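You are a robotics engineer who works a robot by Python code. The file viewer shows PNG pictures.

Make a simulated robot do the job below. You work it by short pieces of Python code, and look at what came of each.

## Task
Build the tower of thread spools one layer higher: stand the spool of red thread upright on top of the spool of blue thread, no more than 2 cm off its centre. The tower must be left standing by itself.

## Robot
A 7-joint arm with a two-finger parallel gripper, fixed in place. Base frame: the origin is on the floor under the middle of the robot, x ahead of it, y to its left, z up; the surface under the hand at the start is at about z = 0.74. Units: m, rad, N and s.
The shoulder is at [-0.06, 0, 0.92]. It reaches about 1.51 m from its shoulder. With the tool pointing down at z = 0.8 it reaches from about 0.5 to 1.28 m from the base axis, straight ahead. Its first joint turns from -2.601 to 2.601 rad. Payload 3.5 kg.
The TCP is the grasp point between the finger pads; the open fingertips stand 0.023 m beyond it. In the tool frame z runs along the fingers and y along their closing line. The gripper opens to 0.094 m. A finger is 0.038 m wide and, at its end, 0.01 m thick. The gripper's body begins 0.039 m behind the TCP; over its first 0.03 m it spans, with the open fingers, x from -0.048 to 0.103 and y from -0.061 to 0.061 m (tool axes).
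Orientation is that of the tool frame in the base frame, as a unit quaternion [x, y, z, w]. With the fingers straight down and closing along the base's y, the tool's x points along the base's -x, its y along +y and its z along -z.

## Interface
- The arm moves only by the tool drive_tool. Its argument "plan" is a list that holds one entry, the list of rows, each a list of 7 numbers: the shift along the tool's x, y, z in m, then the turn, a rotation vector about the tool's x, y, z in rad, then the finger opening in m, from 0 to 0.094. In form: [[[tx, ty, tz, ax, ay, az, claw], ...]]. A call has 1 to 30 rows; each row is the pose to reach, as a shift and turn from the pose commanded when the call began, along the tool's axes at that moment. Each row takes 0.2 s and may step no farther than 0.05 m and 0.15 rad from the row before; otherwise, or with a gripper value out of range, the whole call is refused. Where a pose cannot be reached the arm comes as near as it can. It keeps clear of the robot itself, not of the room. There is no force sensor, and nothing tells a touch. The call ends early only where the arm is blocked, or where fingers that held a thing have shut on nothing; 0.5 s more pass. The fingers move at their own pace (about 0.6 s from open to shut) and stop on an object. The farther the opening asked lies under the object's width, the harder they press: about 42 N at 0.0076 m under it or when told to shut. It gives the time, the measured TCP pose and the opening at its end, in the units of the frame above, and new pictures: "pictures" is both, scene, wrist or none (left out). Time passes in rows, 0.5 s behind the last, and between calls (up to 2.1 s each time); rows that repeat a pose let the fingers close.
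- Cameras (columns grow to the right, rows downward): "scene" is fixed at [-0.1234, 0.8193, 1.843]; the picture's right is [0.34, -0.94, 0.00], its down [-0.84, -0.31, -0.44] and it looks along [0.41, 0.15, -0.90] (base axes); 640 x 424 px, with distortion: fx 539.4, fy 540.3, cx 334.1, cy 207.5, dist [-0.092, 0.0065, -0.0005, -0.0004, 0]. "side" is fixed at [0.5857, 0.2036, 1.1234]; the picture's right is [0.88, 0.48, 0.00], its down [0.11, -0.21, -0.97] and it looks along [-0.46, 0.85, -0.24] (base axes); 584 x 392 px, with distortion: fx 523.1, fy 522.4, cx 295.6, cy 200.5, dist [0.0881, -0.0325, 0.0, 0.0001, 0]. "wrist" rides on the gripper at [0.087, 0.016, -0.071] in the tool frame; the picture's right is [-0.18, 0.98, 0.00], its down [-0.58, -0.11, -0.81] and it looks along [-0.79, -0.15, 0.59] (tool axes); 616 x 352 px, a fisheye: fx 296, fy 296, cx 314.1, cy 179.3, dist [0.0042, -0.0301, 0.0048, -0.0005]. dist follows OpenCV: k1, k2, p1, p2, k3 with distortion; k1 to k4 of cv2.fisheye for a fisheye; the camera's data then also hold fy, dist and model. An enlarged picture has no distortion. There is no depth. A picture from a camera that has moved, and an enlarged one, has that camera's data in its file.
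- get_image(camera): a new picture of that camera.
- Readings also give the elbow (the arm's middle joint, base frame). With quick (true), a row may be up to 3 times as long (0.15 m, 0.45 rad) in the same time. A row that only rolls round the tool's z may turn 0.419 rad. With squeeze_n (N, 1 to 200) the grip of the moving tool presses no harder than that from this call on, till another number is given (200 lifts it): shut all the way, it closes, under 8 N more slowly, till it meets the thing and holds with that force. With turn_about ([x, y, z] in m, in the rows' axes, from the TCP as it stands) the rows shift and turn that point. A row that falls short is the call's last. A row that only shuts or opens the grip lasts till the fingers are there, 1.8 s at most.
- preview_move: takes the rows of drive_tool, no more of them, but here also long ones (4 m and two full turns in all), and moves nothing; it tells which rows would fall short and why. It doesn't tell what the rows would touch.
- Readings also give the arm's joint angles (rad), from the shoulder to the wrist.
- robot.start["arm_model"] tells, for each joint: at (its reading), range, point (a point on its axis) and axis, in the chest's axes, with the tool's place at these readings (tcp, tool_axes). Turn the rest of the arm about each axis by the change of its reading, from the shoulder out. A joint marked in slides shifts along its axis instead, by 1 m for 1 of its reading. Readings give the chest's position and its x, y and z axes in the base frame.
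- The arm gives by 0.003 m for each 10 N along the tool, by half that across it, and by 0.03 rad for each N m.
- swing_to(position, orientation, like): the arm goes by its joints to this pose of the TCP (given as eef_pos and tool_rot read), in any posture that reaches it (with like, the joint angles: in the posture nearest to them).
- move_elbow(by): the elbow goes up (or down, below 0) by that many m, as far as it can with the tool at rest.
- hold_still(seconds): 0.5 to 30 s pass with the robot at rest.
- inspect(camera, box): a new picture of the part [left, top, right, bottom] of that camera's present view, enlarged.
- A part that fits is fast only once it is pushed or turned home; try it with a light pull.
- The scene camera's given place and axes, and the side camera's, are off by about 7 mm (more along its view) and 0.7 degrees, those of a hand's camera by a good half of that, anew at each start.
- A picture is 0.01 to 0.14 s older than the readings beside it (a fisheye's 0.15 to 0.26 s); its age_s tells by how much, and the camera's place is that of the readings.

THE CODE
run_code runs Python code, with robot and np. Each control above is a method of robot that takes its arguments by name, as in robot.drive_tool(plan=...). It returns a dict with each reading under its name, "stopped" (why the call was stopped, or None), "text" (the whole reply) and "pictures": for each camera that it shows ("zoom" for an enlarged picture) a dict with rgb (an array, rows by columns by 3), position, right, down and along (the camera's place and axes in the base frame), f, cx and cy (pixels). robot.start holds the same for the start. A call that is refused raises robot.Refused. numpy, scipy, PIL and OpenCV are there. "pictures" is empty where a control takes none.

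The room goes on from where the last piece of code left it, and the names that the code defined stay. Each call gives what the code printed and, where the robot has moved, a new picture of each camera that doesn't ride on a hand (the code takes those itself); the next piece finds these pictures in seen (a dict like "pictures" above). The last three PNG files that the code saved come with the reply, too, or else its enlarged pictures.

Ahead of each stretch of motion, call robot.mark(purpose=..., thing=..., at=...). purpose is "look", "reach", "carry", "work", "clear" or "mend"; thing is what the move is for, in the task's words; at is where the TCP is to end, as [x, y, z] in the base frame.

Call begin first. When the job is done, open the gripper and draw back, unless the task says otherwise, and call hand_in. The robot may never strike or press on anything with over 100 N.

Request:
begin()

```text
The code runs in /workdir/runs/start0.
time_s: 0.0
eef_pos: [-0.4152, 1.0184, 1.083]
tool_rot: [-0.001, 1.0, 0.0, 0.0]
opening: 0.094
joint angles: [-1.906, 1.876, 0.293, 0.293, 0.0, -1.874, 1.904]
elbow: [-0.3822, 0.9257, 1.2306]
chest position: [-0.0616, 0.0022, 0.9178]
chest axes: [[1.0, 0.0, 0.0009], [0.0, 1.0, -0.0019], [-0.0009, 0.0019, 1.0]]
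at 0 s; pictures: scene, side
```

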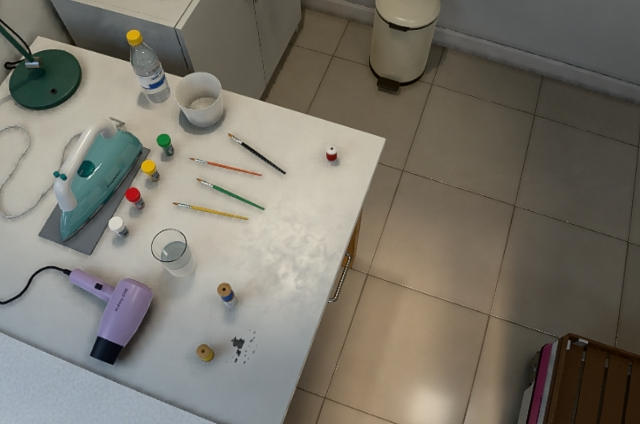

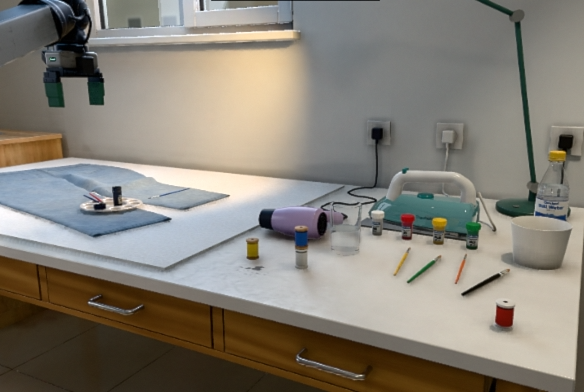

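```python
import json
print({k:(v if k not in('pictures',) else list(v.keys())) for k,v in robot.start.items()})
for c,p in robot.start['pictures'].items():
    print(c,{k:(v if k!='rgb' else v.shape) for k,v in p.items()})
from PIL import Image
Z={}
def zoom(cam,box,name):
    r=robot.inspect(camera=cam,box=box)
    p=r['pictures']['zoom']; Z[name]=p
    Image.fromarray(p['rgb']).save(name+'.png')
    print(name,{k:(v if k!='rgb' else v.shape) for k,v in p.items()})
    return p
zoom('side',[465,285,545,340],'s_red')
zoom('side',[235,215,335,282],'s_tow')
zoom('scene',[292,128,372,182],'c_red')
```

```text
{'stopped': None, 'text': 'time_s: 0.0\neef_pos: [-0.4152, 1.0184, 1.083]\ntool_rot: [-0.001, 1.0, 0.0, 0.0]\nopening: 0.094\njoint angles: [-1.906, 1.876, 0.293, 0.293, 0.0, -1.874, 1.904]\nelbow: [-0.3822, 0.9257, 1.2306]\nchest position: [-0.0616, 0.0022, 0.9178]\nchest axes: [[1.0, 0.0, 0.0009], [0.0, 1.0, -0.0019], [-0.0009, 0.0019, 1.0]]', 'time_s': 0.0, 'eef_pos': [-0.4152, 1.0184, 1.083], 'tool_rot': [-0.001, 1.0, 0.0, 0.0], 'opening': 0.094, 'joint angles': [-1.906, 1.876, 0.293, 0.293, 0.0, -1.874, 1.904], 'elbow': [-0.3822, 0.9257, 1.2306], 'chest position': [-0.0616, 0.0022, 0.9178], 'chest axes': [[1.0, 0.0, 0.0009], [0.0, 1.0, -0.0019], [-0.0009, 0.0019, 1.0]], 'pictures': ['scene', 'wrist', 'side'], 'arm_model': {'at': [-1.90538, 1.87553, 0.29339, 0.29339, 0.00035, -1.87361, 1.90415], 'range': [[-2.56563, 2.56563], [0.66323, 2.40855], [0.0, 0.40143], [0.0, 0.40143], [-2.86234, 2.86234], [-2.00713, 2.00713], [-3.00197, 3.00197]], 'point': [[0.0008, -0.0015, -0.129], [0.0009, -0.0017, 0.001], [-0.2224, 0.6406, 0.2165], [-0.3204, 0.9228, 0.3112], [-0.3204, 0.9228, 0.3112], [-0.3517, 1.0129, 0.3414], [-0.3518, 1.0131, 0.2764]], 'axis': [[-0.0009, 0.0019, -1.0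], [0.9446, 0.3283, -0.0003], [-0.3129, 0.9004, 0.3021], [-0.3129, 0.9004, 0.3021], [-0.3129, 0.9004, 0.3021], [0.9445, 0.3284, -0.0006], [-0.0018, 0.0036, -1.0]], 'slides': [False, False, True, True, False, False, False], 'tcp': [-0.352, 1.0135, 0.1694], 'tool_axes': [[-1.0, -0.0013, 0.0018], [-0.0013, 1.0, 0.0036], [-0.0018, 0.0036, -1.0]]}}
scene {'position': array([-0.1234,  0.8193,  1.843 ]), 'right': array([ 0.344, -0.939,  0.   ]), 'down': array([-0.8433, -0.3089, -0.4397]), 'along': array([ 0.4129,  0.1513, -0.8981]), 'f': 539.4, 'cx': 334.1, 'cy': 207.5, 'fy': 540.3, 'dist': array([-0.092 ,  0.0065, -0.0005, -0.0004,  0.    ]), 'model': 'radial', 'age_s': 0.05, 'rgb': (424, 640, 3)}
wrist {'position': array([-0.5007,  1.0326,  1.153 ]), 'right': array([ 1.831e-01,  9.832e-01, -2.000e-04]), 'down': array([ 0.5818, -0.1082,  0.8061]), 'along': array([ 0.7924, -0.1477, -0.5917]), 'f': 296.0, 'cx': 314.1, 'cy': 179.3, 'fy': 296.0, 'dist': array([ 0.0042, -0.0301,  0.0048, -0.0005]), 'model': 'fisheye', 'age_s': 0.251, 'rgb': (352, 616, 3)}
side {'position': array([0.5857, 0.2036, 1.1234]), 'right': array([0.8796, 0.4757, 0.    ]), 'down': array([ 0.1126, -0.2082, -0.9716]), 'along': array([-0.4622,  0.8546, -0.2367]), 'f': 523.1, 'cx': 295.6, 'cy': 200.5, 'fy': 522.4, 'dist': array([ 0.0881, -0.0325,  0.    ,  0.0001,  0.    ]), 'model': 'radial', 'age_s': 0.108, 'rgb': (392, 584, 3)}
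s_red {'position': array([0.5857, 0.2036, 1.1234]), 'right': array([0.8796, 0.4757, 0.    ]), 'down': array([ 0.1126, -0.2082, -0.9716]), 'along': array([-0.4622,  0.8546, -0.2367]), 'f': 3743.9, 'cx': -1181.1, 'cy': -594.3, 'age_s': 0.108, 'rgb': (391, 584, 3)}
s_tow {'position': array([0.5857, 0.2036, 1.1234]), 'right': array([0.8796, 0.4757, 0.    ]), 'down': array([ 0.1126, -0.2082, -0.9716]), 'along': array([-0.4622,  0.8546, -0.2367]), 'f': 3058.1, 'cx': 353.8, 'cy': -84.7, 'age_s': 0.108, 'rgb': (391, 584, 3)}
c_red {'position': array([-0.1234,  0.8193,  1.843 ]), 'right': array([ 0.344, -0.939,  0.   ]), 'down': array([-0.8433, -0.3089, -0.4397]), 'along': array([ 0.4129,  0.1513, -0.8981]), 'f': 4213.8, 'cx': 336.5, 'cy': 621.4, 'age_s': 0.05, 'rgb': (422, 640, 3)}
at 0 s; pictures: s_red.png, s_tow.png, c_red.png
```

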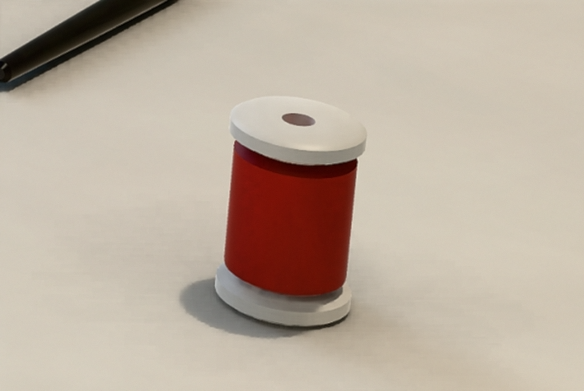

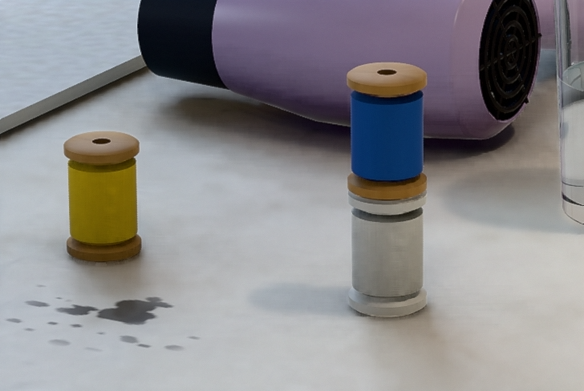

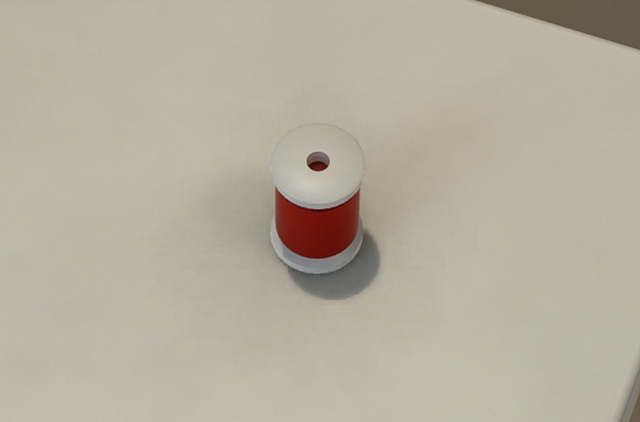

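```python
zoom('scene',[186,268,266,322],'c_tow')
zoom('scene',[166,326,246,380],'c_yel')
Image.fromarray(robot.start['pictures']['wrist']['rgb']).save('w0.png')
```

```text
c_tow {'position': array([-0.1234,  0.8193,  1.843 ]), 'right': array([ 0.344, -0.939,  0.   ]), 'down': array([-0.8433, -0.3089, -0.4397]), 'along': array([ 0.4129,  0.1513, -0.8981]), 'f': 4132.6, 'cx': 1154.9, 'cy': -463.9, 'age_s': 0.05, 'rgb': (422, 640, 3)}
c_yel {'position': array([-0.1234,  0.8193,  1.843 ]), 'right': array([ 0.344, -0.939,  0.   ]), 'down': array([-0.8433, -0.3089, -0.4397]), 'along': array([ 0.4129,  0.1513, -0.8981]), 'f': 4035.4, 'cx': 1292.1, 'cy': -891.2, 'age_s': 0.05, 'rgb': (422, 640, 3)}
at 0 s; pictures: c_tow.png, c_yel.png, w0.png
```

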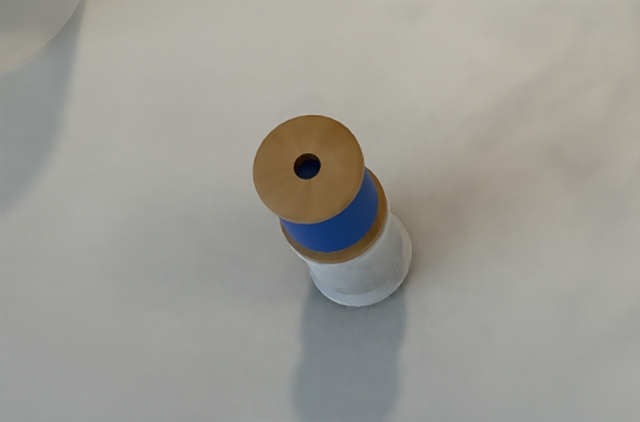

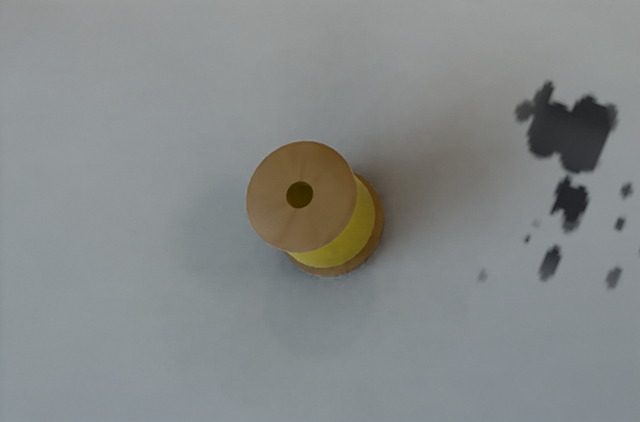

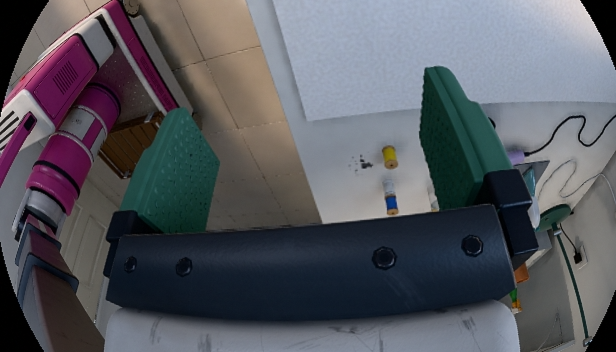

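```python
import cv2
from scipy.spatial.transform import Rotation as R
def ray(p,u,v):
    f=p['f'];fy=p.get('fy',f)
    if 'dist' in p:
        K=np.array([[f,0,p['cx']],[0,fy,p['cy']],[0,0,1]])
        pt=np.array([[[u,v]]],float)
        if p['model']=='fisheye': x,y=cv2.fisheye.undistortPoints(pt,K,np.array(p['dist']))[0,0]
        else: x,y=cv2.undistortPoints(pt,K,np.array(p['dist']))[0,0]
    else: x,y=(u-p['cx'])/f,(v-p['cy'])/fy
    d=x*p['right']+y*p['down']+p['along']
    return np.array(p['position']),d/np.linalg.norm(d)
def proj(p,X):
    X=np.atleast_2d(X)-p['position']
    c=np.stack([X@p['right'],X@p['down'],X@p['along']],1)
    f=p['f'];fy=p.get('fy',f)
    K=np.array([[f,0,p['cx']],[0,fy,p['cy']],[0,0,1]])
    if 'dist' in p:
        if p['model']=='fisheye': return cv2.fisheye.projectPoints(c[None],np.zeros(3),np.zeros(3),K,np.array(p['dist']))[0].reshape(-1,2)
        return cv2.projectPoints(c,np.zeros(3),np.zeros(3),K,np.array(p['dist']))[0].reshape(-1,2)
    return np.stack([f*c[:,0]/c[:,2]+p['cx'],fy*c[:,1]/c[:,2]+p['cy']],1)
def tri(*rs):
    A=np.zeros((3,3));b=np.zeros(3)
    for o,d in rs:
        M=np.eye(3)-np.outer(d,d);A+=M;b+=M@o
    X=np.linalg.solve(A,b)
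    return X,[np.linalg.norm(np.cross(X-o,d)) for o,d in rs]
def onz(r,z):
    o,d=r; return o+d*(z-o[2])/d[2]
np.set_printoptions(precision=4,suppress=True)
red=tri(ray(Z['s_red'],298,119.5),ray(Z['c_red'],318,161));print('red',red)
blue=tri(ray(Z['s_tow'],387,72),ray(Z['c_tow'],307,166));print('blue',blue)
yel=tri(ray(Z['s_tow'],101.5,141),ray(Z['c_yel'],299.5,194.5));print('yel',yel)
for n,X,c,w in [('red',red[0],'s_red',136),('red',red[0],'c_red',94),('blue',blue[0],'s_tow',81),('blue',blue[0],'c_tow',111),('yel',yel[0],'c_yel',110),('yel',yel[0],'s_tow',76)]:
    p=Z[c]; dd=(X-p['position'])@p['along']; print(n,c,w*dd/p['f'])
for X,c in [(red[0],'s_red'),(blue[0],'s_tow'),(yel[0],'s_tow'),(red[0],'c_red'),(blue[0],'c_tow')]:
    print(c,[ (round(h,3),proj(Z[c],X-[0,0,h])[0].round()) for h in (0,0.04,0.045,0.05,0.08,0.09)])
zoom('wrist',[345,135,445,225],'w_tow')
```

```text
red (array([0.5096, 1.0571, 0.7669]), [np.float64(0.0039789733005047125), np.float64(0.003978973300504445)])
blue (array([0.1011, 1.1336, 0.812 ]), [np.float64(0.004562641893144455), np.float64(0.004562641893144322)])
yel (array([-0.02  ,  1.1325,  0.7676]), [np.float64(0.0048921887100943804), np.float64(0.004892188710094439)])
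red s_red 0.030839146646740215
red c_red 0.02819203791394009
blue s_tow 0.028936552046892407
blue c_tow 0.02863819677809814
yel c_yel 0.02878190687135609
yel s_tow 0.028778795336263336
s_red [(0, array([314., 112.])), (0.04, array([298., 273.])), (0.045, array([296., 293.])), (0.05, array([294., 313.])), (0.08, array([282., 432.])), (0.09, array([278., 471.]))]
s_tow [(0, array([399.,  68.])), (0.04, array([399., 174.])), (0.045, array([398., 187.])), (0.05, array([398., 200.])), (0.08, array([398., 279.])), (0.09, array([398., 305.]))]
s_tow [(0, array([114., 137.])), (0.04, array([116., 237.])), (0.045, array([116., 250.])), (0.05, array([116., 262.])), (0.08, array([118., 336.])), (0.09, array([118., 360.]))]
c_red [(0, array([318., 174.])), (0.04, array([319., 244.])), (0.045, array([319., 252.])), (0.05, array([319., 260.])), (0.08, array([319., 309.])), (0.09, array([319., 325.]))]
c_tow [(0, array([310., 183.])), (0.04, array([338., 228.])), (0.045, array([341., 234.])), (0.05, array([344., 239.])), (0.08, array([364., 270.])), (0.09, array([370., 280.]))]
w_tow {'position': array([-0.5007,  1.0326,  1.153 ]), 'right': array([ 0.1831,  0.9832, -0.0002]), 'down': array([ 0.5818, -0.1082,  0.8061]), 'along': array([ 0.7924, -0.1477, -0.5917]), 'f': 1651.3, 'cx': -173.5, 'cy': 303.7, 'age_s': 0.251, 'rgb': (616, 616, 3)}
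at 0 s; pictures: w_tow.png
```

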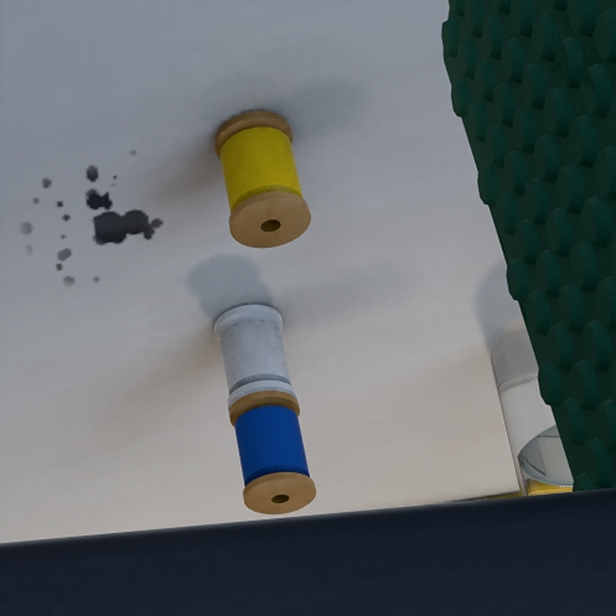

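```python
S=robot.start['pictures']
for n,a,b in [('lampbase',(46,78),(522,205)),('glass rim',(169,245),(346,203)),('cup rim',(198,91),(541,224)),('bottlecap',(134,37),(557,154))]:
    print(n,tri(ray(S['scene'],*a),ray(S['side'],*b)))
print(tri(ray(Z['w_tow'],280.5,498),ray(Z['s_tow'],387,72)),tri(ray(Z['w_tow'],280.5,498),ray(Z['c_tow'],307,166)))
zoom('side',[20,30,130,115],'s_grip')
zoom('side',[380,0,584,137],'s_lamp')
zoom('wrist',[90,30,540,287],'w_fing')
```

```text
lampbase (array([0.4611, 1.8419, 0.751 ]), [np.float64(0.011732007214752092), np.float64(0.011732007214752439)])
glass rim (array([0.1414, 1.271 , 0.8387]), [np.float64(0.0031654590751877742), np.float64(0.0031654590751877755)])
cup rim (array([0.5293, 1.4079, 0.8088]), [np.float64(0.0026847144248073546), np.float64(0.002684714424807255)])
bottlecap (array([0.5369, 1.5429, 0.9402]), [np.float64(0.0012258454977596442), np.float64(0.0012258454977597103)])
(array([0.1109, 1.1062, 0.8192]), [np.float64(0.000326444925370197), np.float64(0.00032644492537048044)]) (array([0.0994, 1.1173, 0.83  ]), [np.float64(0.013023040061869143), np.float64(0.01302304006186852)])
s_grip {'position': array([0.5857, 0.2036, 1.1234]), 'right': array([0.8796, 0.4757, 0.    ]), 'down': array([ 0.1126, -0.2082, -0.9716]), 'along': array([-0.4622,  0.8546, -0.2367]), 'f': 2431.1, 'cx': 1296.8, 'cy': 780.6, 'age_s': 0.108, 'rgb': (391, 584, 3)}
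s_lamp {'position': array([0.5857, 0.2036, 1.1234]), 'right': array([0.8796, 0.4757, 0.    ]), 'down': array([ 0.1126, -0.2082, -0.9716]), 'along': array([-0.4622,  0.8546, -0.2367]), 'f': 1506.5, 'cx': -233.6, 'cy': 570.2, 'age_s': 0.108, 'rgb': (391, 584, 3)}
w_fing {'position': array([-0.5007,  1.0326,  1.153 ]), 'right': array([ 0.1831,  0.9832, -0.0002]), 'down': array([ 0.5818, -0.1082,  0.8061]), 'along': array([ 0.7924, -0.1477, -0.5917]), 'f': 277.4, 'cx': 305.6, 'cy': 341.6, 'age_s': 0.251, 'rgb': (616, 616, 3)}
at 0 s; pictures: s_grip.png, s_lamp.png, w_fing.png
```

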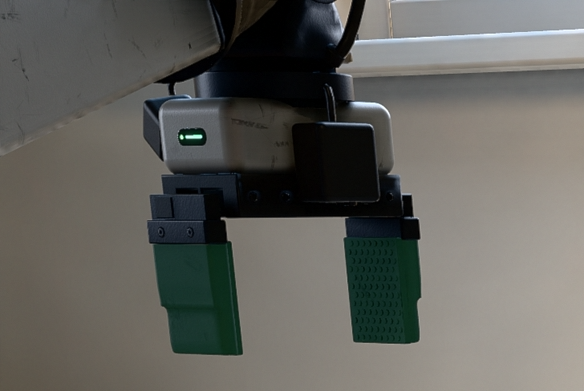

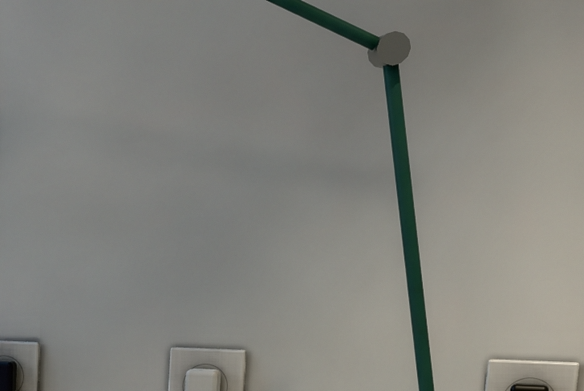

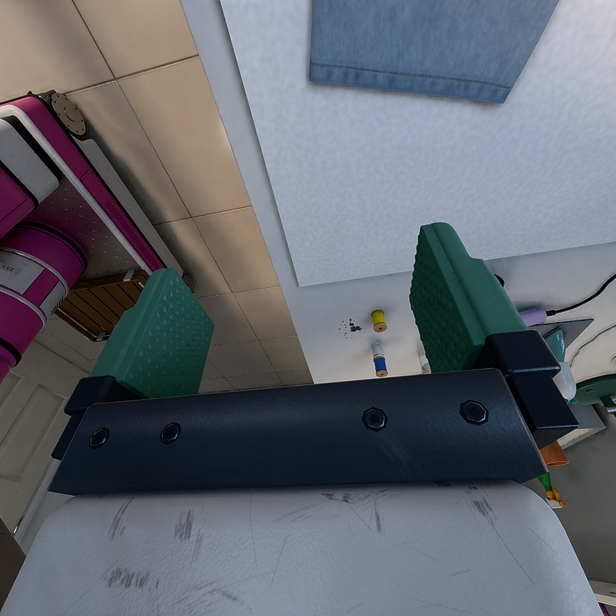

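```python
st=robot.start
cmd_p=np.array(st['eef_pos']); cmd_R=R.from_quat(st['tool_rot'])
def tips(r):
    P=np.array(r['eef_pos']);Q=R.from_quat(r['tool_rot']);o=r['opening']/2
    L=[[sx*0.019,sy*(o+t),0.023] for sy in(-1,1) for t in (0,0.01) for sx in(1,-1)]
    return np.array(L),P+Q.apply(L)
L,W=tips(st)
for l,a,b in zip(L,proj(Z['s_grip'],W),proj(Z['w_fing'],W)): print(l,a.round(1),b.round(1))
RD=R.from_quat([0,1,0,0])
def rows_for(pts,rots,ops):
    out=[]
    for p,q,o in zip(pts,rots,ops):
        out.append([*map(float,cmd_R.inv().apply(p-cmd_p)),*map(float,(cmd_R.inv()*q).as_rotvec()),float(o)])
    return out
def prof(n,a=0.25):
    t=(np.arange(2000)+.5)/2000
    v=np.minimum(1,np.minimum(t,1-t)/a); v=np.sin(v*np.pi/2)
    s=np.concatenate([[0],np.cumsum(v)]);s/=s[-1]
    return np.interp(np.arange(1,n+1)/n,np.linspace(0,1,2001),s)
def along(curve,n,a=0.25):
    curve=np.array(curve);d=np.concatenate([[0],np.cumsum(np.linalg.norm(np.diff(curve,axis=0),axis=1))])
    s=prof(n,a)*d[-1]
    return np.stack([np.interp(s,d,curve[:,i]) for i in range(3)],1)
def bez(*P):
    from math import comb
    P=np.array(P,float);n=len(P)-1;t=np.linspace(0,1,400)[:,None]
    return sum(comb(n,i)*t**i*(1-t)**(n-i)*P[i] for i in range(n+1))
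pre=np.array([0.510,1.048,0.84])
pts=along(bez(cmd_p,[0.1,1.035,0.99],[0.49,1.048,0.95],pre),26,0.25)
print(np.linalg.norm(np.diff(np.vstack([cmd_p,pts]),axis=0),axis=1))
rows=rows_for(pts,[RD]*len(pts),np.linspace(0.094,0.066,len(pts)))
print(robot.preview_move(plan=[rows])['text'])
```

```text
[ 0.019 -0.047  0.023] [165.2 327.2] [191.6 271.3]
[-0.019 -0.047  0.023] [219.9 329.4] [228.3 327.4]
[ 0.019 -0.057  0.023] [146.5 328.2] [170.  274.8]
[-0.019 -0.057  0.023] [201.3 330.4] [210.7 329.6]
[0.019 0.047 0.023] [328.2 318.1] [425.4 234. ]
[-0.019  0.047  0.023] [381.6 319.9] [412.9 304.5]
[0.019 0.057 0.023] [344.3 317.2] [454.  229.4]
[-0.019  0.057  0.023] [397.5 319. ] [434.9 301.8]
[0.0055 0.0162 0.026  0.0342 0.0405 0.0444 0.0458 0.0458 0.0458 0.0458
 0.0458 0.0458 0.0458 0.0458 0.0458 0.0458 0.0458 0.0458 0.0458 0.0458
 0.0444 0.0405 0.0342 0.0259 0.0162 0.0055]
every row is in reach
at 0 s; pictures: scene, side
```

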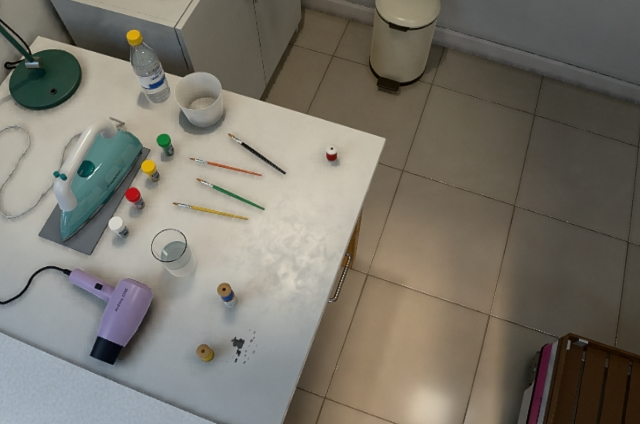

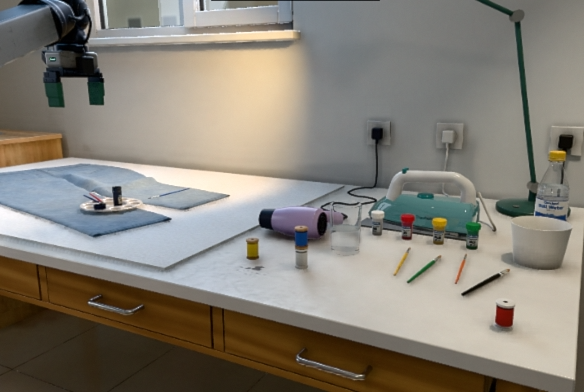

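```python
o,d_obs=ray(Z['s_grip'],380,343)
d_true=(W[4]+W[5])/2-o; d_true/=np.linalg.norm(d_true)
Rc=R.from_rotvec(np.cross(d_obs,d_true))
def sray(p,u,v):
    o,d=ray(p,u,v); return o,Rc.apply(d)
print(tri(sray(Z['s_red'],298,119.5),ray(Z['c_red'],318,161)))
print(tri(sray(Z['s_tow'],387,72),ray(Z['c_tow'],307,166)))
print(tri(sray(Z['s_tow'],387,72),ray(Z['w_tow'],280.5,498)))
print(tri(sray(Z['s_tow'],101.5,141),ray(Z['w_tow'],270.5,225.5)))
for z in (0.77,0.78,0.785): print(onz(sray(Z['s_red'],298,119.5),z),onz(ray(Z['c_red'],318,161),z))
```

```text
(array([0.5022, 1.0543, 0.7754]), [np.float64(0.0060901546985047085), np.float64(0.006090154698504822)])
(array([0.0961, 1.1282, 0.8232]), [np.float64(0.00751709621711494), np.float64(0.0075170962171150135)])
(array([0.0999, 1.1053, 0.8262]), [np.float64(0.0007467929206987834), np.float64(0.0007467929206990009)])
(array([-0.0205,  1.1051,  0.7829]), [np.float64(0.0013659930926304294), np.float64(0.0013659930926303038)])
[0.4969 1.0577 0.77  ] [0.5122 1.0581 0.77  ]
[0.4994 1.0336 0.78  ] [0.5063 1.0559 0.78  ]
[0.5007 1.0215 0.785 ] [0.5033 1.0547 0.785 ]
at 0 s; pictures: none, as the robot has not moved
```

```python
LOG=[]
def go(pts,ops,rots=None,**kw):
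    global cmd_p,cmd_R
    if rots is None: rots=[RD]*len(pts)
    if np.isscalar(ops): ops=[ops]*len(pts)
    r=robot.drive_tool(plan=[rows_for(pts,rots,ops)],**kw)
    cmd_p=np.array(pts[-1]);cmd_R=rots[-1]
    LOG.append(r);print(r['text'],r['stopped'],'cmd',cmd_p)
    return r
pre=np.array([0.503,1.035,0.845])
pts=along(bez(cmd_p,[0.1,1.028,0.99],[0.485,1.035,0.95],pre),26,0.25)
robot.mark(purpose='reach',thing='spool of red thread',at=[0.503,1.035,0.769])
r1=go(pts,np.linspace(0.094,0.066,len(pts)),pictures='wrist')
w=robot.get_image(camera='wrist')['pictures']['wrist'];Z['w1']=w
Image.fromarray(w['rgb']).save('w1.png')
def zat(cam,p,X,hw,name,asp=None):
    u,v=proj(p,X)[0]; H,Wd=p['rgb'].shape[:2]
    hh=hw*(asp if asp else (1 if cam=='wrist' else H/Wd))
    return zoom(cam,[int(max(0,u-hw)),int(max(0,v-hh)),int(min(Wd,u+hw)),int(min(H,v+hh))],name)
zat('wrist',w,[0.503,1.035,0.765],55,'w1_red')
zat('side',S['side'],[0.508,1.04,0.785],75,'s1_red')
```

```text
time_s: 6.3
eef_pos: [0.5059, 1.0342, 0.8459]
tool_rot: [-0.001, 1.0, 0.0, -0.002]
opening: 0.0659
joint angles: [-1.068, 1.656, 0.321, 0.321, 0.005, -1.655, 1.066]
elbow: [0.458, 0.9464, 1.0121]
joints allow a turn about the tool's z of: [1.92, -4.014]
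chest position: [-0.0603, 0.0016, 0.9192]
chest axes: [[1.0, 0.0, 0.0004], [0.0, 1.0, -0.0019], [-0.0004, 0.0019, 1.0]] None cmd [0.503 1.035 0.845]
w1_red {'position': array([0.4192, 1.0505, 0.9162]), 'right': array([0.1804, 0.9836, 0.001 ]), 'down': array([ 0.5848, -0.1081,  0.804 ]), 'along': array([ 0.7909, -0.1444, -0.5946]), 'f': 1328.7, 'cx': 313.8, 'cy': 937.3, 'age_s': 0.243, 'rgb': (616, 616, 3)}
s1_red {'position': array([0.5857, 0.2036, 1.1234]), 'right': array([0.8796, 0.4757, 0.    ]), 'down': array([ 0.1126, -0.2082, -0.9716]), 'along': array([-0.4622,  0.8546, -0.2367]), 'f': 2040.0, 'cx': -513.0, 'cy': -162.5, 'age_s': 0.066, 'rgb': (391, 584, 3)}
at 6 s; pictures: scene, side, w1.png, w1_red.png, s1_red.png
```

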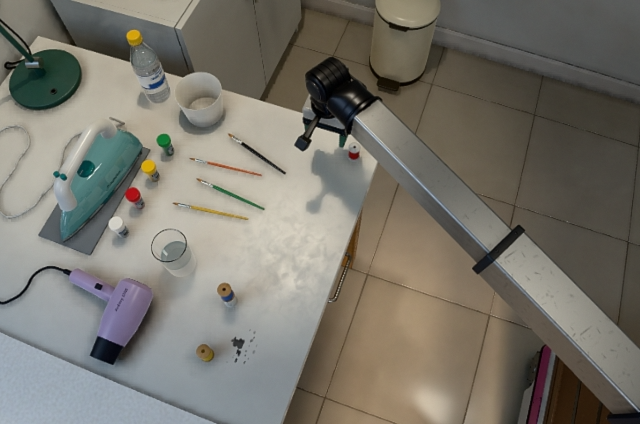

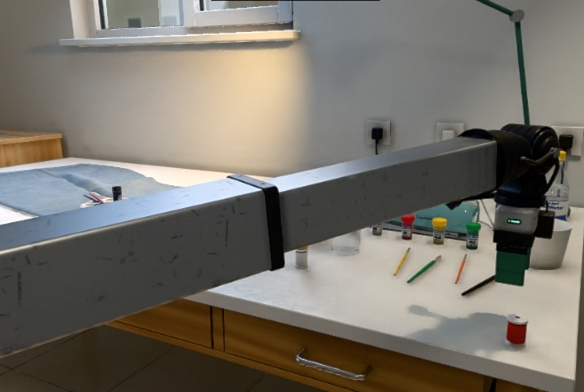

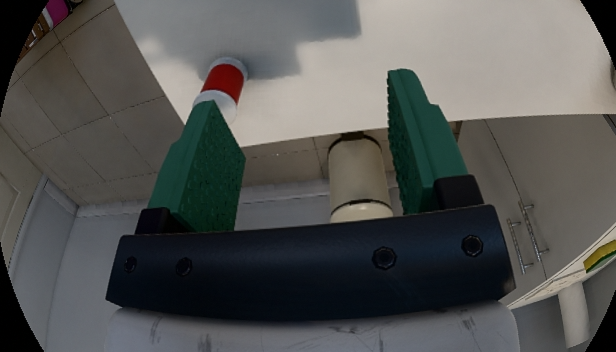

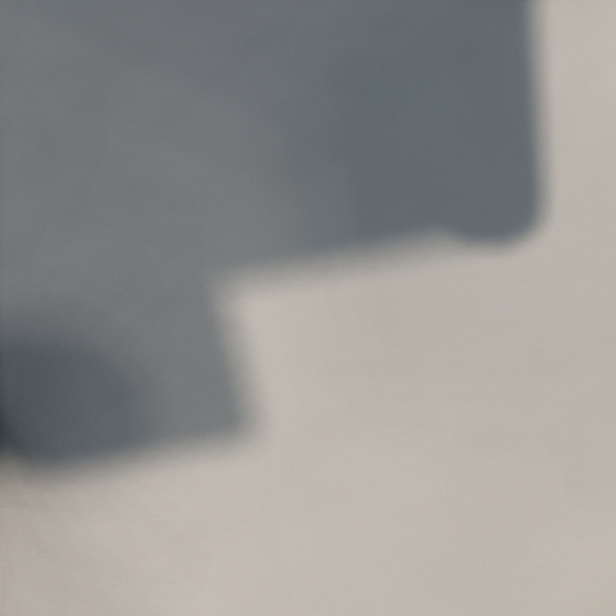

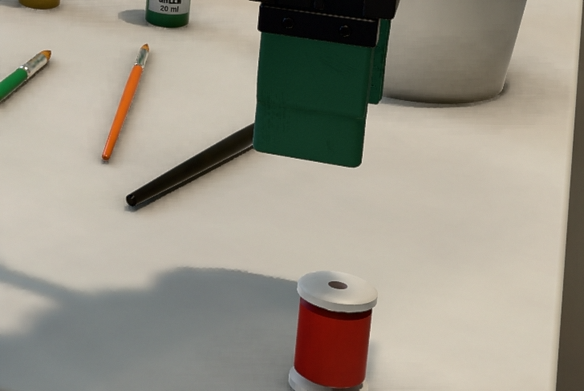

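```python
zoom('scene',[314,125,394,179],'c_red2')
zoom('side',[477,302,557,357],'s_red2')
zoom('wrist',[170,40,280,150],'w_red2')
```

```text
c_red2 {'position': array([-0.1234,  0.8193,  1.843 ]), 'right': array([ 0.344, -0.939,  0.   ]), 'down': array([-0.8433, -0.3089, -0.4397]), 'along': array([ 0.4129,  0.1513, -0.8981]), 'f': 4206.9, 'cx': 164.3, 'cy': 644.5, 'age_s': 0.076, 'rgb': (422, 640, 3)}
s_red2 {'position': array([0.5857, 0.2036, 1.1234]), 'right': array([0.8796, 0.4757, 0.    ]), 'down': array([ 0.1126, -0.2082, -0.9716]), 'along': array([-0.4622,  0.8546, -0.2367]), 'f': 3743.9, 'cx': -1262.1, 'cy': -712.2, 'age_s': 0.066, 'rgb': (391, 584, 3)}
w_red2 {'position': array([0.4192, 1.0505, 0.9162]), 'right': array([0.1804, 0.9836, 0.001 ]), 'down': array([ 0.5848, -0.1081,  0.804 ]), 'along': array([ 0.7909, -0.1444, -0.5946]), 'f': 1324.9, 'cx': 769.8, 'cy': 745.9, 'age_s': 0.243, 'rgb': (616, 616, 3)}
at 6 s; pictures: c_red2.png, s_red2.png, w_red2.png
```

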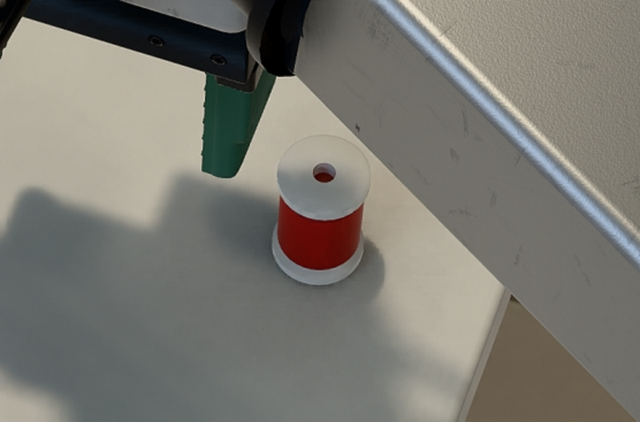

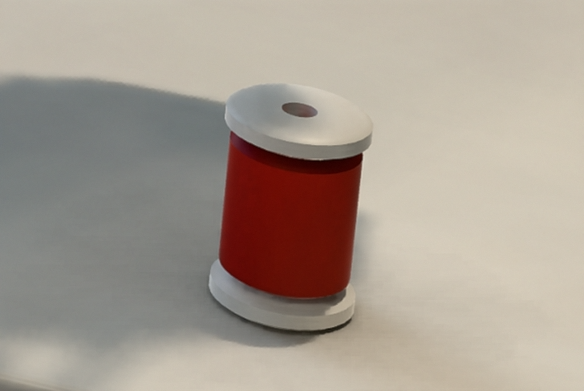

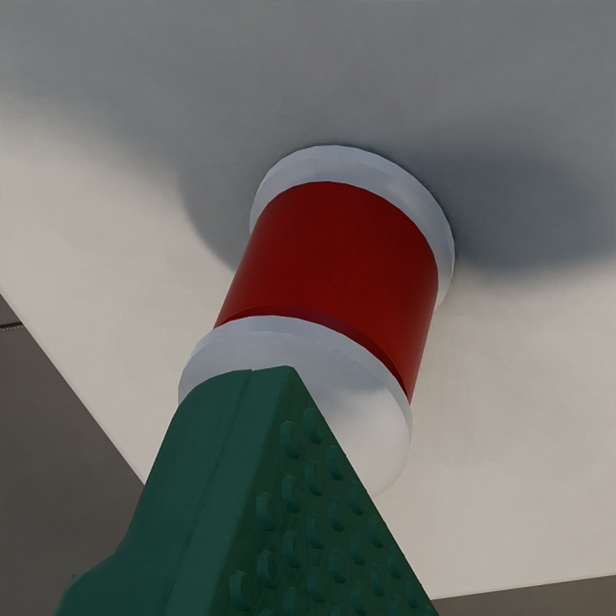

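```python
zoom('wrist',[160,85,270,195],'w1_fl')
zoom('wrist',[350,55,460,165],'w1_fr')
zoom('side',[470,238,555,295],'s1_f')
L,W1=tips(r1)
for i,l in enumerate(L): print(l,[proj(Z[n],W1[i])[0].round(1) for n in('w1_fl','w1_fr','s1_f','c_red2')])
print(tri(sray(Z['s_red2'],299.5,110),ray(Z['c_red2'],324,172.5)))
```

```text
w1_fl {'position': array([0.4192, 1.0505, 0.9162]), 'right': array([0.1804, 0.9836, 0.001 ]), 'down': array([ 0.5848, -0.1081,  0.804 ]), 'along': array([ 0.7909, -0.1444, -0.5946]), 'f': 1374.2, 'cx': 822.6, 'cy': 519.2, 'age_s': 0.243, 'rgb': (616, 616, 3)}
w1_fr {'position': array([0.4192, 1.0505, 0.9162]), 'right': array([0.1804, 0.9836, 0.001 ]), 'down': array([ 0.5848, -0.1081,  0.804 ]), 'along': array([ 0.7909, -0.1444, -0.5946]), 'f': 1349.8, 'cx': -165.0, 'cy': 673.3, 'age_s': 0.243, 'rgb': (616, 616, 3)}
s1_f {'position': array([0.5857, 0.2036, 1.1234]), 'right': array([0.8796, 0.4757, 0.    ]), 'down': array([ 0.1126, -0.2082, -0.9716]), 'along': array([-0.4622,  0.8546, -0.2367]), 'f': 3615.3, 'cx': -1182.9, 'cy': -254.7, 'age_s': 0.066, 'rgb': (391, 584, 3)}
[ 0.019 -0.033  0.023] [array([392.1, 163.5]), array([-587.9,  323.9]), array([141.5, 264.7]), array([301.9, 214.1])]
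[-0.019 -0.033  0.023] [array([545.9, 444.4]), array([-436.7,  599.8]), array([326. , 296.7]), array([345.3, 108.5])]
[ 0.019 -0.043  0.023] [array([282.5, 180.6]), array([-695.6,  340.8]), array([134.2, 279.8]), array([335.2, 224.3])]
[-0.019 -0.043  0.023] [array([457.2, 455.3]), array([-523.9,  610.6]), array([320.6, 312.6]), array([378.2, 118.6])]
[0.019 0.033 0.023] [array([1189.6,   38.3]), array([195.5, 201. ]), array([186.3, 172.3]), array([ 84.7, 146.9])]
[-0.019  0.033  0.023] [array([1178.4,  366.7]), array([184.5, 523.5]), array([359.3, 200.3]), array([130.5,  43.2])]
[0.019 0.043 0.023] [array([1323.4,   17.4]), array([326.9, 180.4]), array([192.6, 159.4]), array([ 52.1, 136.9])]
[-0.019  0.043  0.023] [array([1282.2,  353.9]), array([286.4, 511. ]), array([364. , 186.8]), array([98.2, 33.3])]
(array([0.5253, 1.0062, 0.7744]), [np.float64(0.005973648567236881), np.float64(0.005973648567236942)])
at 6 s; pictures: w1_fl.png, w1_fr.png, s1_f.png
```

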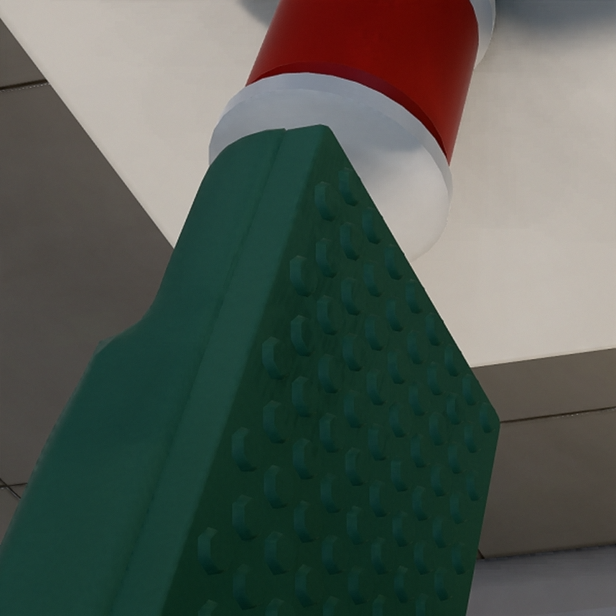

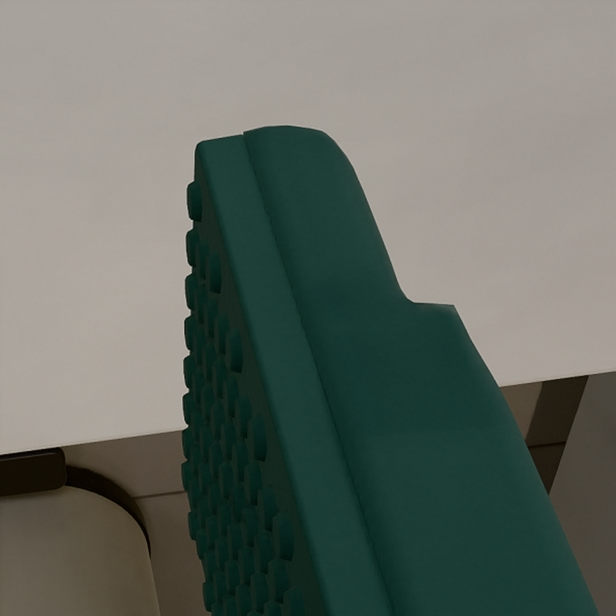

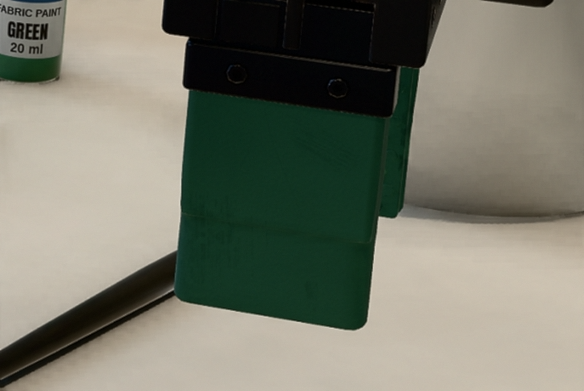

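```python
from scipy.optimize import least_squares
CAM={'s':0,'c':1,'w':2}
POSES=[st,r1]
WP={'w_tow':0,'w_fing':0,'w1_fl':1,'w1_fr':1,'w_red2':1,'w1':1}
prior={}
for c,(sp,sr) in {'s':(0.006,0.01),'c':(0.006,0.01),'w':(0.003,0.006)}.items():
    prior[c+'p']=(np.zeros(3),sp);prior[c+'r']=(np.zeros(3),sr)
prior.update(red0=([0.503,1.035],1),red1=([0.525,0.99],1),blue=([0.1,1.11],1),yel=([-0.02,1.11],1),zt=([0.74],0.02),h=([0.044],0.005),r=([0.0144],0.001),ft=([0.004],0.002),e=([0.0008],0.0005),d0=(np.zeros(3),0.0007),d1=(np.zeros(3),0.0007),q0=(np.zeros(3),0.002),q1=(np.zeros(3),0.002))
def pose(V,i):
    r=POSES[i];return np.array(r['eef_pos'])+V['d%d'%i],R.from_rotvec(V['q%d'%i])*R.from_quat(r['tool_rot'])
w0=S['wrist'];Q0=R.from_quat(st['tool_rot'])
_p=Z['w1'];_Q=R.from_quat(r1['tool_rot'])
WL={k:(Q0.inv().apply(w0[k])+_Q.inv().apply(_p[k]))/2 for k in('right','down','along')}
WL['position']=_Q.inv().apply(_p['position']-np.array(r1['eef_pos']))
print(WL,Q0.inv().apply(w0['position']-np.array(st['eef_pos'])))
def cam(V,n):
    p=dict(Z[n]);c=n[0];Q=R.from_rotvec(V[c+'r'])
    if c=='w':
        P,T=pose(V,WP[n]);p['position']=P+T.apply(WL['position']+V['wp'])
        for k in('right','down','along'):p[k]=T.apply(Q.apply(WL[k]))
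    else:
        p['position']=p['position']+V[c+'p']
        for k in('right','down','along'):p[k]=Q.apply(p[k])
    return p
def fing(i,sx,sy,outer=False):
    def f(V):
        P,T=pose(V,i);o=POSES[i]['opening']/2
        return P+T.apply([sx*0.019,sy*(o+(0.01 if outer else V['e'][0])),0.023])
    return f
def sp(n,k,ft=0): return lambda V:np.array([*V[n],V['zt'][0]+k*V['h'][0]+ft*V['ft'][0]])
OBS=[('w1_fl',fing(1,1,-1),(328,123),5),('w1_fl',fing(1,-1,-1),(501,420),5),('w1_fr',fing(1,1,1),(198,141),5),
('w_fing',fing(0,1,-1),(175,268),1.5),('w_fing',fing(0,-1,-1),(214,324),1.5),('w_fing',fing(0,1,1),(421,225),1.5),
('s1_f',fing(1,1,-1,1),(173,299),3),('s1_f',fing(1,-1,-1,1),(364,332),3),
('s_grip',fing(0,1,1),(353,342),1.5),('s_grip',fing(0,-1,1),(407,344),1.5),('s_grip',fing(0,1,-1,1),(172,353),1.5),
('c_red2',fing(1,1,-1),(201,171),3),('c_red2',fing(1,1,-1,1),(236,180),3),
('s_red',sp('red0',1),(298,119.5),2),('c_red',sp('red0',1),(318,161),2),
('s_red2',sp('red1',1),(299.5,110),2),('c_red2',sp('red1',1),(324,172.5),2),
('s_tow',sp('blue',2),(387,72),2),('c_tow',sp('blue',2),(307,166),2),('w_tow',sp('blue',2),(280.5,498),2),
('s_tow',sp('yel',1),(101.5,141),2),('c_yel',sp('yel',1),(299.5,194.5),2),('w_tow',sp('yel',1),(270.5,225.5),2)]
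CIR=[('w_red2',sp('red1',0),[(335,145),(300,151),(400,167),(440,208)],3),
('w_red2',sp('red1',1,-1),[(270,316),(215,329),(380,361)],3),('w_red2',sp('red1',1),[(179,395),(411,440),(395,482)],3),
('s_red2',sp('red1',0),[(300,332),(240,317),(340,327)],2),('c_red2',sp('red1',0),[(317,285),(285,273),(350,272)],2),
('c_red2',sp('red1',1),[(277,172),(371,175),(324,135)],2),
('s_red',sp('red0',0),[(300,326),(245,313)],2),('s_tow',sp('yel',0),[(104,262)],2),('w_tow',sp('yel',0),[(252,110)],2),
('c_tow',sp('blue',2),[(253,170),(310,115)],2)]
TH=np.linspace(0,2*np.pi,181);UC=np.stack([np.cos(TH),np.sin(TH),0*TH],1)
def sdist(poly,pts):
    out=[]
    a=poly[:-1];b=poly[1:];ab=b-a;c=poly.mean(0)
    for q in np.array(pts,float):
        t=np.clip(((q-a)*ab).sum(1)/(ab*ab).sum(1),0,1);n=a+t[:,None]*ab;d=np.linalg.norm(q-n,axis=1);i=d.argmin()
        out.append(d[i]*np.sign((q-n[i])@(n[i]-c)))
    return np.array(out)
def solve(verbose=True):
    keys=list(prior);sz=np.cumsum([0]+[len(prior[k][0]) for k in keys])
    un=lambda x:{k:x[sz[i]:sz[i+1]] for i,k in enumerate(keys)}
    x0=np.concatenate([np.array(prior[k][0],float) for k in keys])
    sg=np.concatenate([np.ones(len(prior[k][0]))*prior[k][1] for k in keys])
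    def res(x,pr=False):
        V=un(x);o=[(x-x0)/sg];C={}
        for n,f,uv,s in OBS:
            if n not in C:C[n]=cam(V,n)
            e=proj(C[n],f(V))[0]-uv;o.append(e/s)
            if pr:print(n,uv,e.round(1))
        for n,f,pts,s in CIR:
            if n not in C:C[n]=cam(V,n)
            X=f(V)
            e=sdist(proj(C[n],X if X.ndim==2 else X+UC*V['r'][0]),pts);o.append(e/s)
            if pr:print(n,'circ',e.round(1))
        return np.concatenate(o)
    s=least_squares(res,x0,x_scale=0.001,diff_step=None)
    if verbose:res(s.x,True)
    sd=un(np.sqrt(np.diag(np.linalg.inv(s.jac.T@s.jac))));V=un(s.x)
    for k in keys:print(k,V[k],'+-',sd[k])
    return V
V=solve()
```

```text
{'right': array([-0.1837,  0.983 , -0.0008]), 'down': array([-0.5815, -0.1093, -0.8062]), 'along': array([-0.7925, -0.1476,  0.5916]), 'position': array([ 0.0869,  0.0165, -0.07  ])} [ 0.0855  0.0144 -0.07  ]
w1_fl (328, 123) [ 0.1 -0.3]
w1_fl (501, 420) [2.2 3. ]
w1_fr (198, 141) [-0.9 -0.3]
w_fing (175, 268) [-1.2 -1. ]
w_fing (214, 324) [1.3 1.6]
w_fing (421, 225) [-0.6  0.3]
s1_f (173, 299) [1.6 1.2]
s1_f (364, 332) [-1.5  0.4]
s_grip (353, 342) [0.6 0.1]
s_grip (407, 344) [-0.4 -0.4]
s_grip (172, 353) [-0.3  0.3]
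c_red2 (201, 171) [1.2 0.3]
c_red2 (236, 180) [-4.4  0.3]
s_red (298, 119.5) [ 0.9 -0.7]
c_red (318, 161) [-0.6  0.7]
s_red2 (299.5, 110) [-0.1 -0.5]
c_red2 (324, 172.5) [0.5 0.1]
s_tow (387, 72) [-0.3  0.8]
c_tow (307, 166) [0.1 0.2]
w_tow (280.5, 498) [-0.8 -1.4]
s_tow (101.5, 141) [ 0.2 -0.4]
c_yel (299.5, 194.5) [0.1 0.7]
w_tow (270.5, 225.5) [0. 0.]
w_red2 circ [-0.1 -0.3 -1.4 -1.6]
w_red2 circ [-0.3  1.2 -0.6]
w_red2 circ [ 1.2  2.9 -0. ]
s_red2 circ [ 0.4 -0.1  0.4]
c_red2 circ [-0.2  0.3 -1.5]
c_red2 circ [ 1.   0.1 -1.9]
s_red circ [-0.3 -1.1]
s_tow circ [0.6]
w_tow circ [1.3]
c_tow circ [-0.5 -1. ]
sp [-0.001  -0.0013  0.    ] +- [0.0029 0.0035 0.0035]
sr [0.0033 0.009  0.0061] +- [0.0038 0.0017 0.0033]
cp [-0.0038 -0.0037  0.0067] +- [0.0043 0.0049 0.0036]
cr [-0.0185  0.0036 -0.0161] +- [0.0046 0.0037 0.0029]
wp [-0.0064  0.0017  0.0012] +- [0.0006 0.0005 0.0008]
wr [-0.0017  0.0024  0.0047] +- [0.0037 0.0028 0.0028]
red0 [0.5006 1.0219] +- [0.0008 0.001 ]
red1 [0.5229 0.9732] +- [0.0008 0.0008]
blue [0.0996 1.1062] +- [0.001  0.0014]
yel [-0.0205  1.1063] +- [0.0012 0.0016]
zt [0.7402] +- [0.0008]
h [0.0423] +- [0.0003]
r [0.0138] +- [0.0002]
ft [0.0038] +- [0.0006]
e [0.0011] +- [0.0003]
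d0 [ 0.0001 -0.0001 -0.0001] +- [0.0007 0.0007 0.0006]
d1 [-0.0001  0.0002  0.    ] +- [0.0007 0.0007 0.0006]
q0 [-0.0006  0.0004 -0.0008] +- [0.0019 0.0019 0.0019]
q1 [0.0006 0.0003 0.0001] +- [0.002  0.0019 0.002 ]
at 6 s; pictures: none, as the robot has not moved
```

```python
cmd_p=np.array(r1['eef_pos'])-[0.0005,0,0]
g=np.array([*V['red1'],0.7705])
pts=along(bez(cmd_p,[g[0],g[1],0.848],[g[0],g[1],0.835],g),9,0.35)
print(pts)
robot.mark(purpose='reach',thing='spool of red thread',at=[float(x) for x in g])
r2=go(pts,0.066)
w=robot.get_image(camera='wrist')['pictures']['wrist'];Z['w2']=w
Image.fromarray(w['rgb']).save('w2.png')
zoom('wrist',[210,70,380,240],'w2_red')
zoom('side',[467,285,567,352],'s2_red')
```

```text
[[0.5066 1.0299 0.846 ]
 [0.51   1.018  0.846 ]
 [0.5148 1.0016 0.8446]
 [0.5194 0.9853 0.838 ]
 [0.522  0.9763 0.8226]
 [0.5227 0.9738 0.8045]
 [0.5229 0.9733 0.7873]
 [0.5229 0.9732 0.775 ]
 [0.5229 0.9732 0.7705]]
time_s: 8.6
eef_pos: [0.5219, 0.9718, 0.7709]
tool_rot: [-0.001, 1.0, 0.0, -0.002]
opening: 0.0659
joint angles: [-1.03, 1.593, 0.295, 0.295, 0.005, -1.592, 1.026]
elbow: [0.4686, 0.8847, 0.9439]
joints allow a turn about the tool's z of: [1.92, -4.014]
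chest position: [-0.0603, 0.0015, 0.9192]
chest axes: [[1.0, 0.0, 0.0003], [0.0, 1.0, -0.0018], [-0.0003, 0.0018, 1.0]] None cmd [0.5229 0.9732 0.7705]
w2_red {'position': array([0.4343, 0.9885, 0.841 ]), 'right': array([0.1819, 0.9834, 0.0014]), 'down': array([ 0.5843, -0.1093,  0.8041]), 'along': array([ 0.7908, -0.1454, -0.5944]), 'f': 987.9, 'cx': 381.3, 'cy': 400.9, 'age_s': 0.229, 'rgb': (616, 616, 3)}
s2_red {'position': array([0.5857, 0.2036, 1.1234]), 'right': array([0.8796, 0.4757, 0.    ]), 'down': array([ 0.1126, -0.2082, -0.9716]), 'along': array([-0.4622,  0.8546, -0.2367]), 'f': 3073.6, 'cx': -983.8, 'cy': -486.5, 'age_s': 0.053, 'rgb': (391, 584, 3)}
at 9 s; pictures: scene, side, w2.png, w2_red.png, s2_red.png
```

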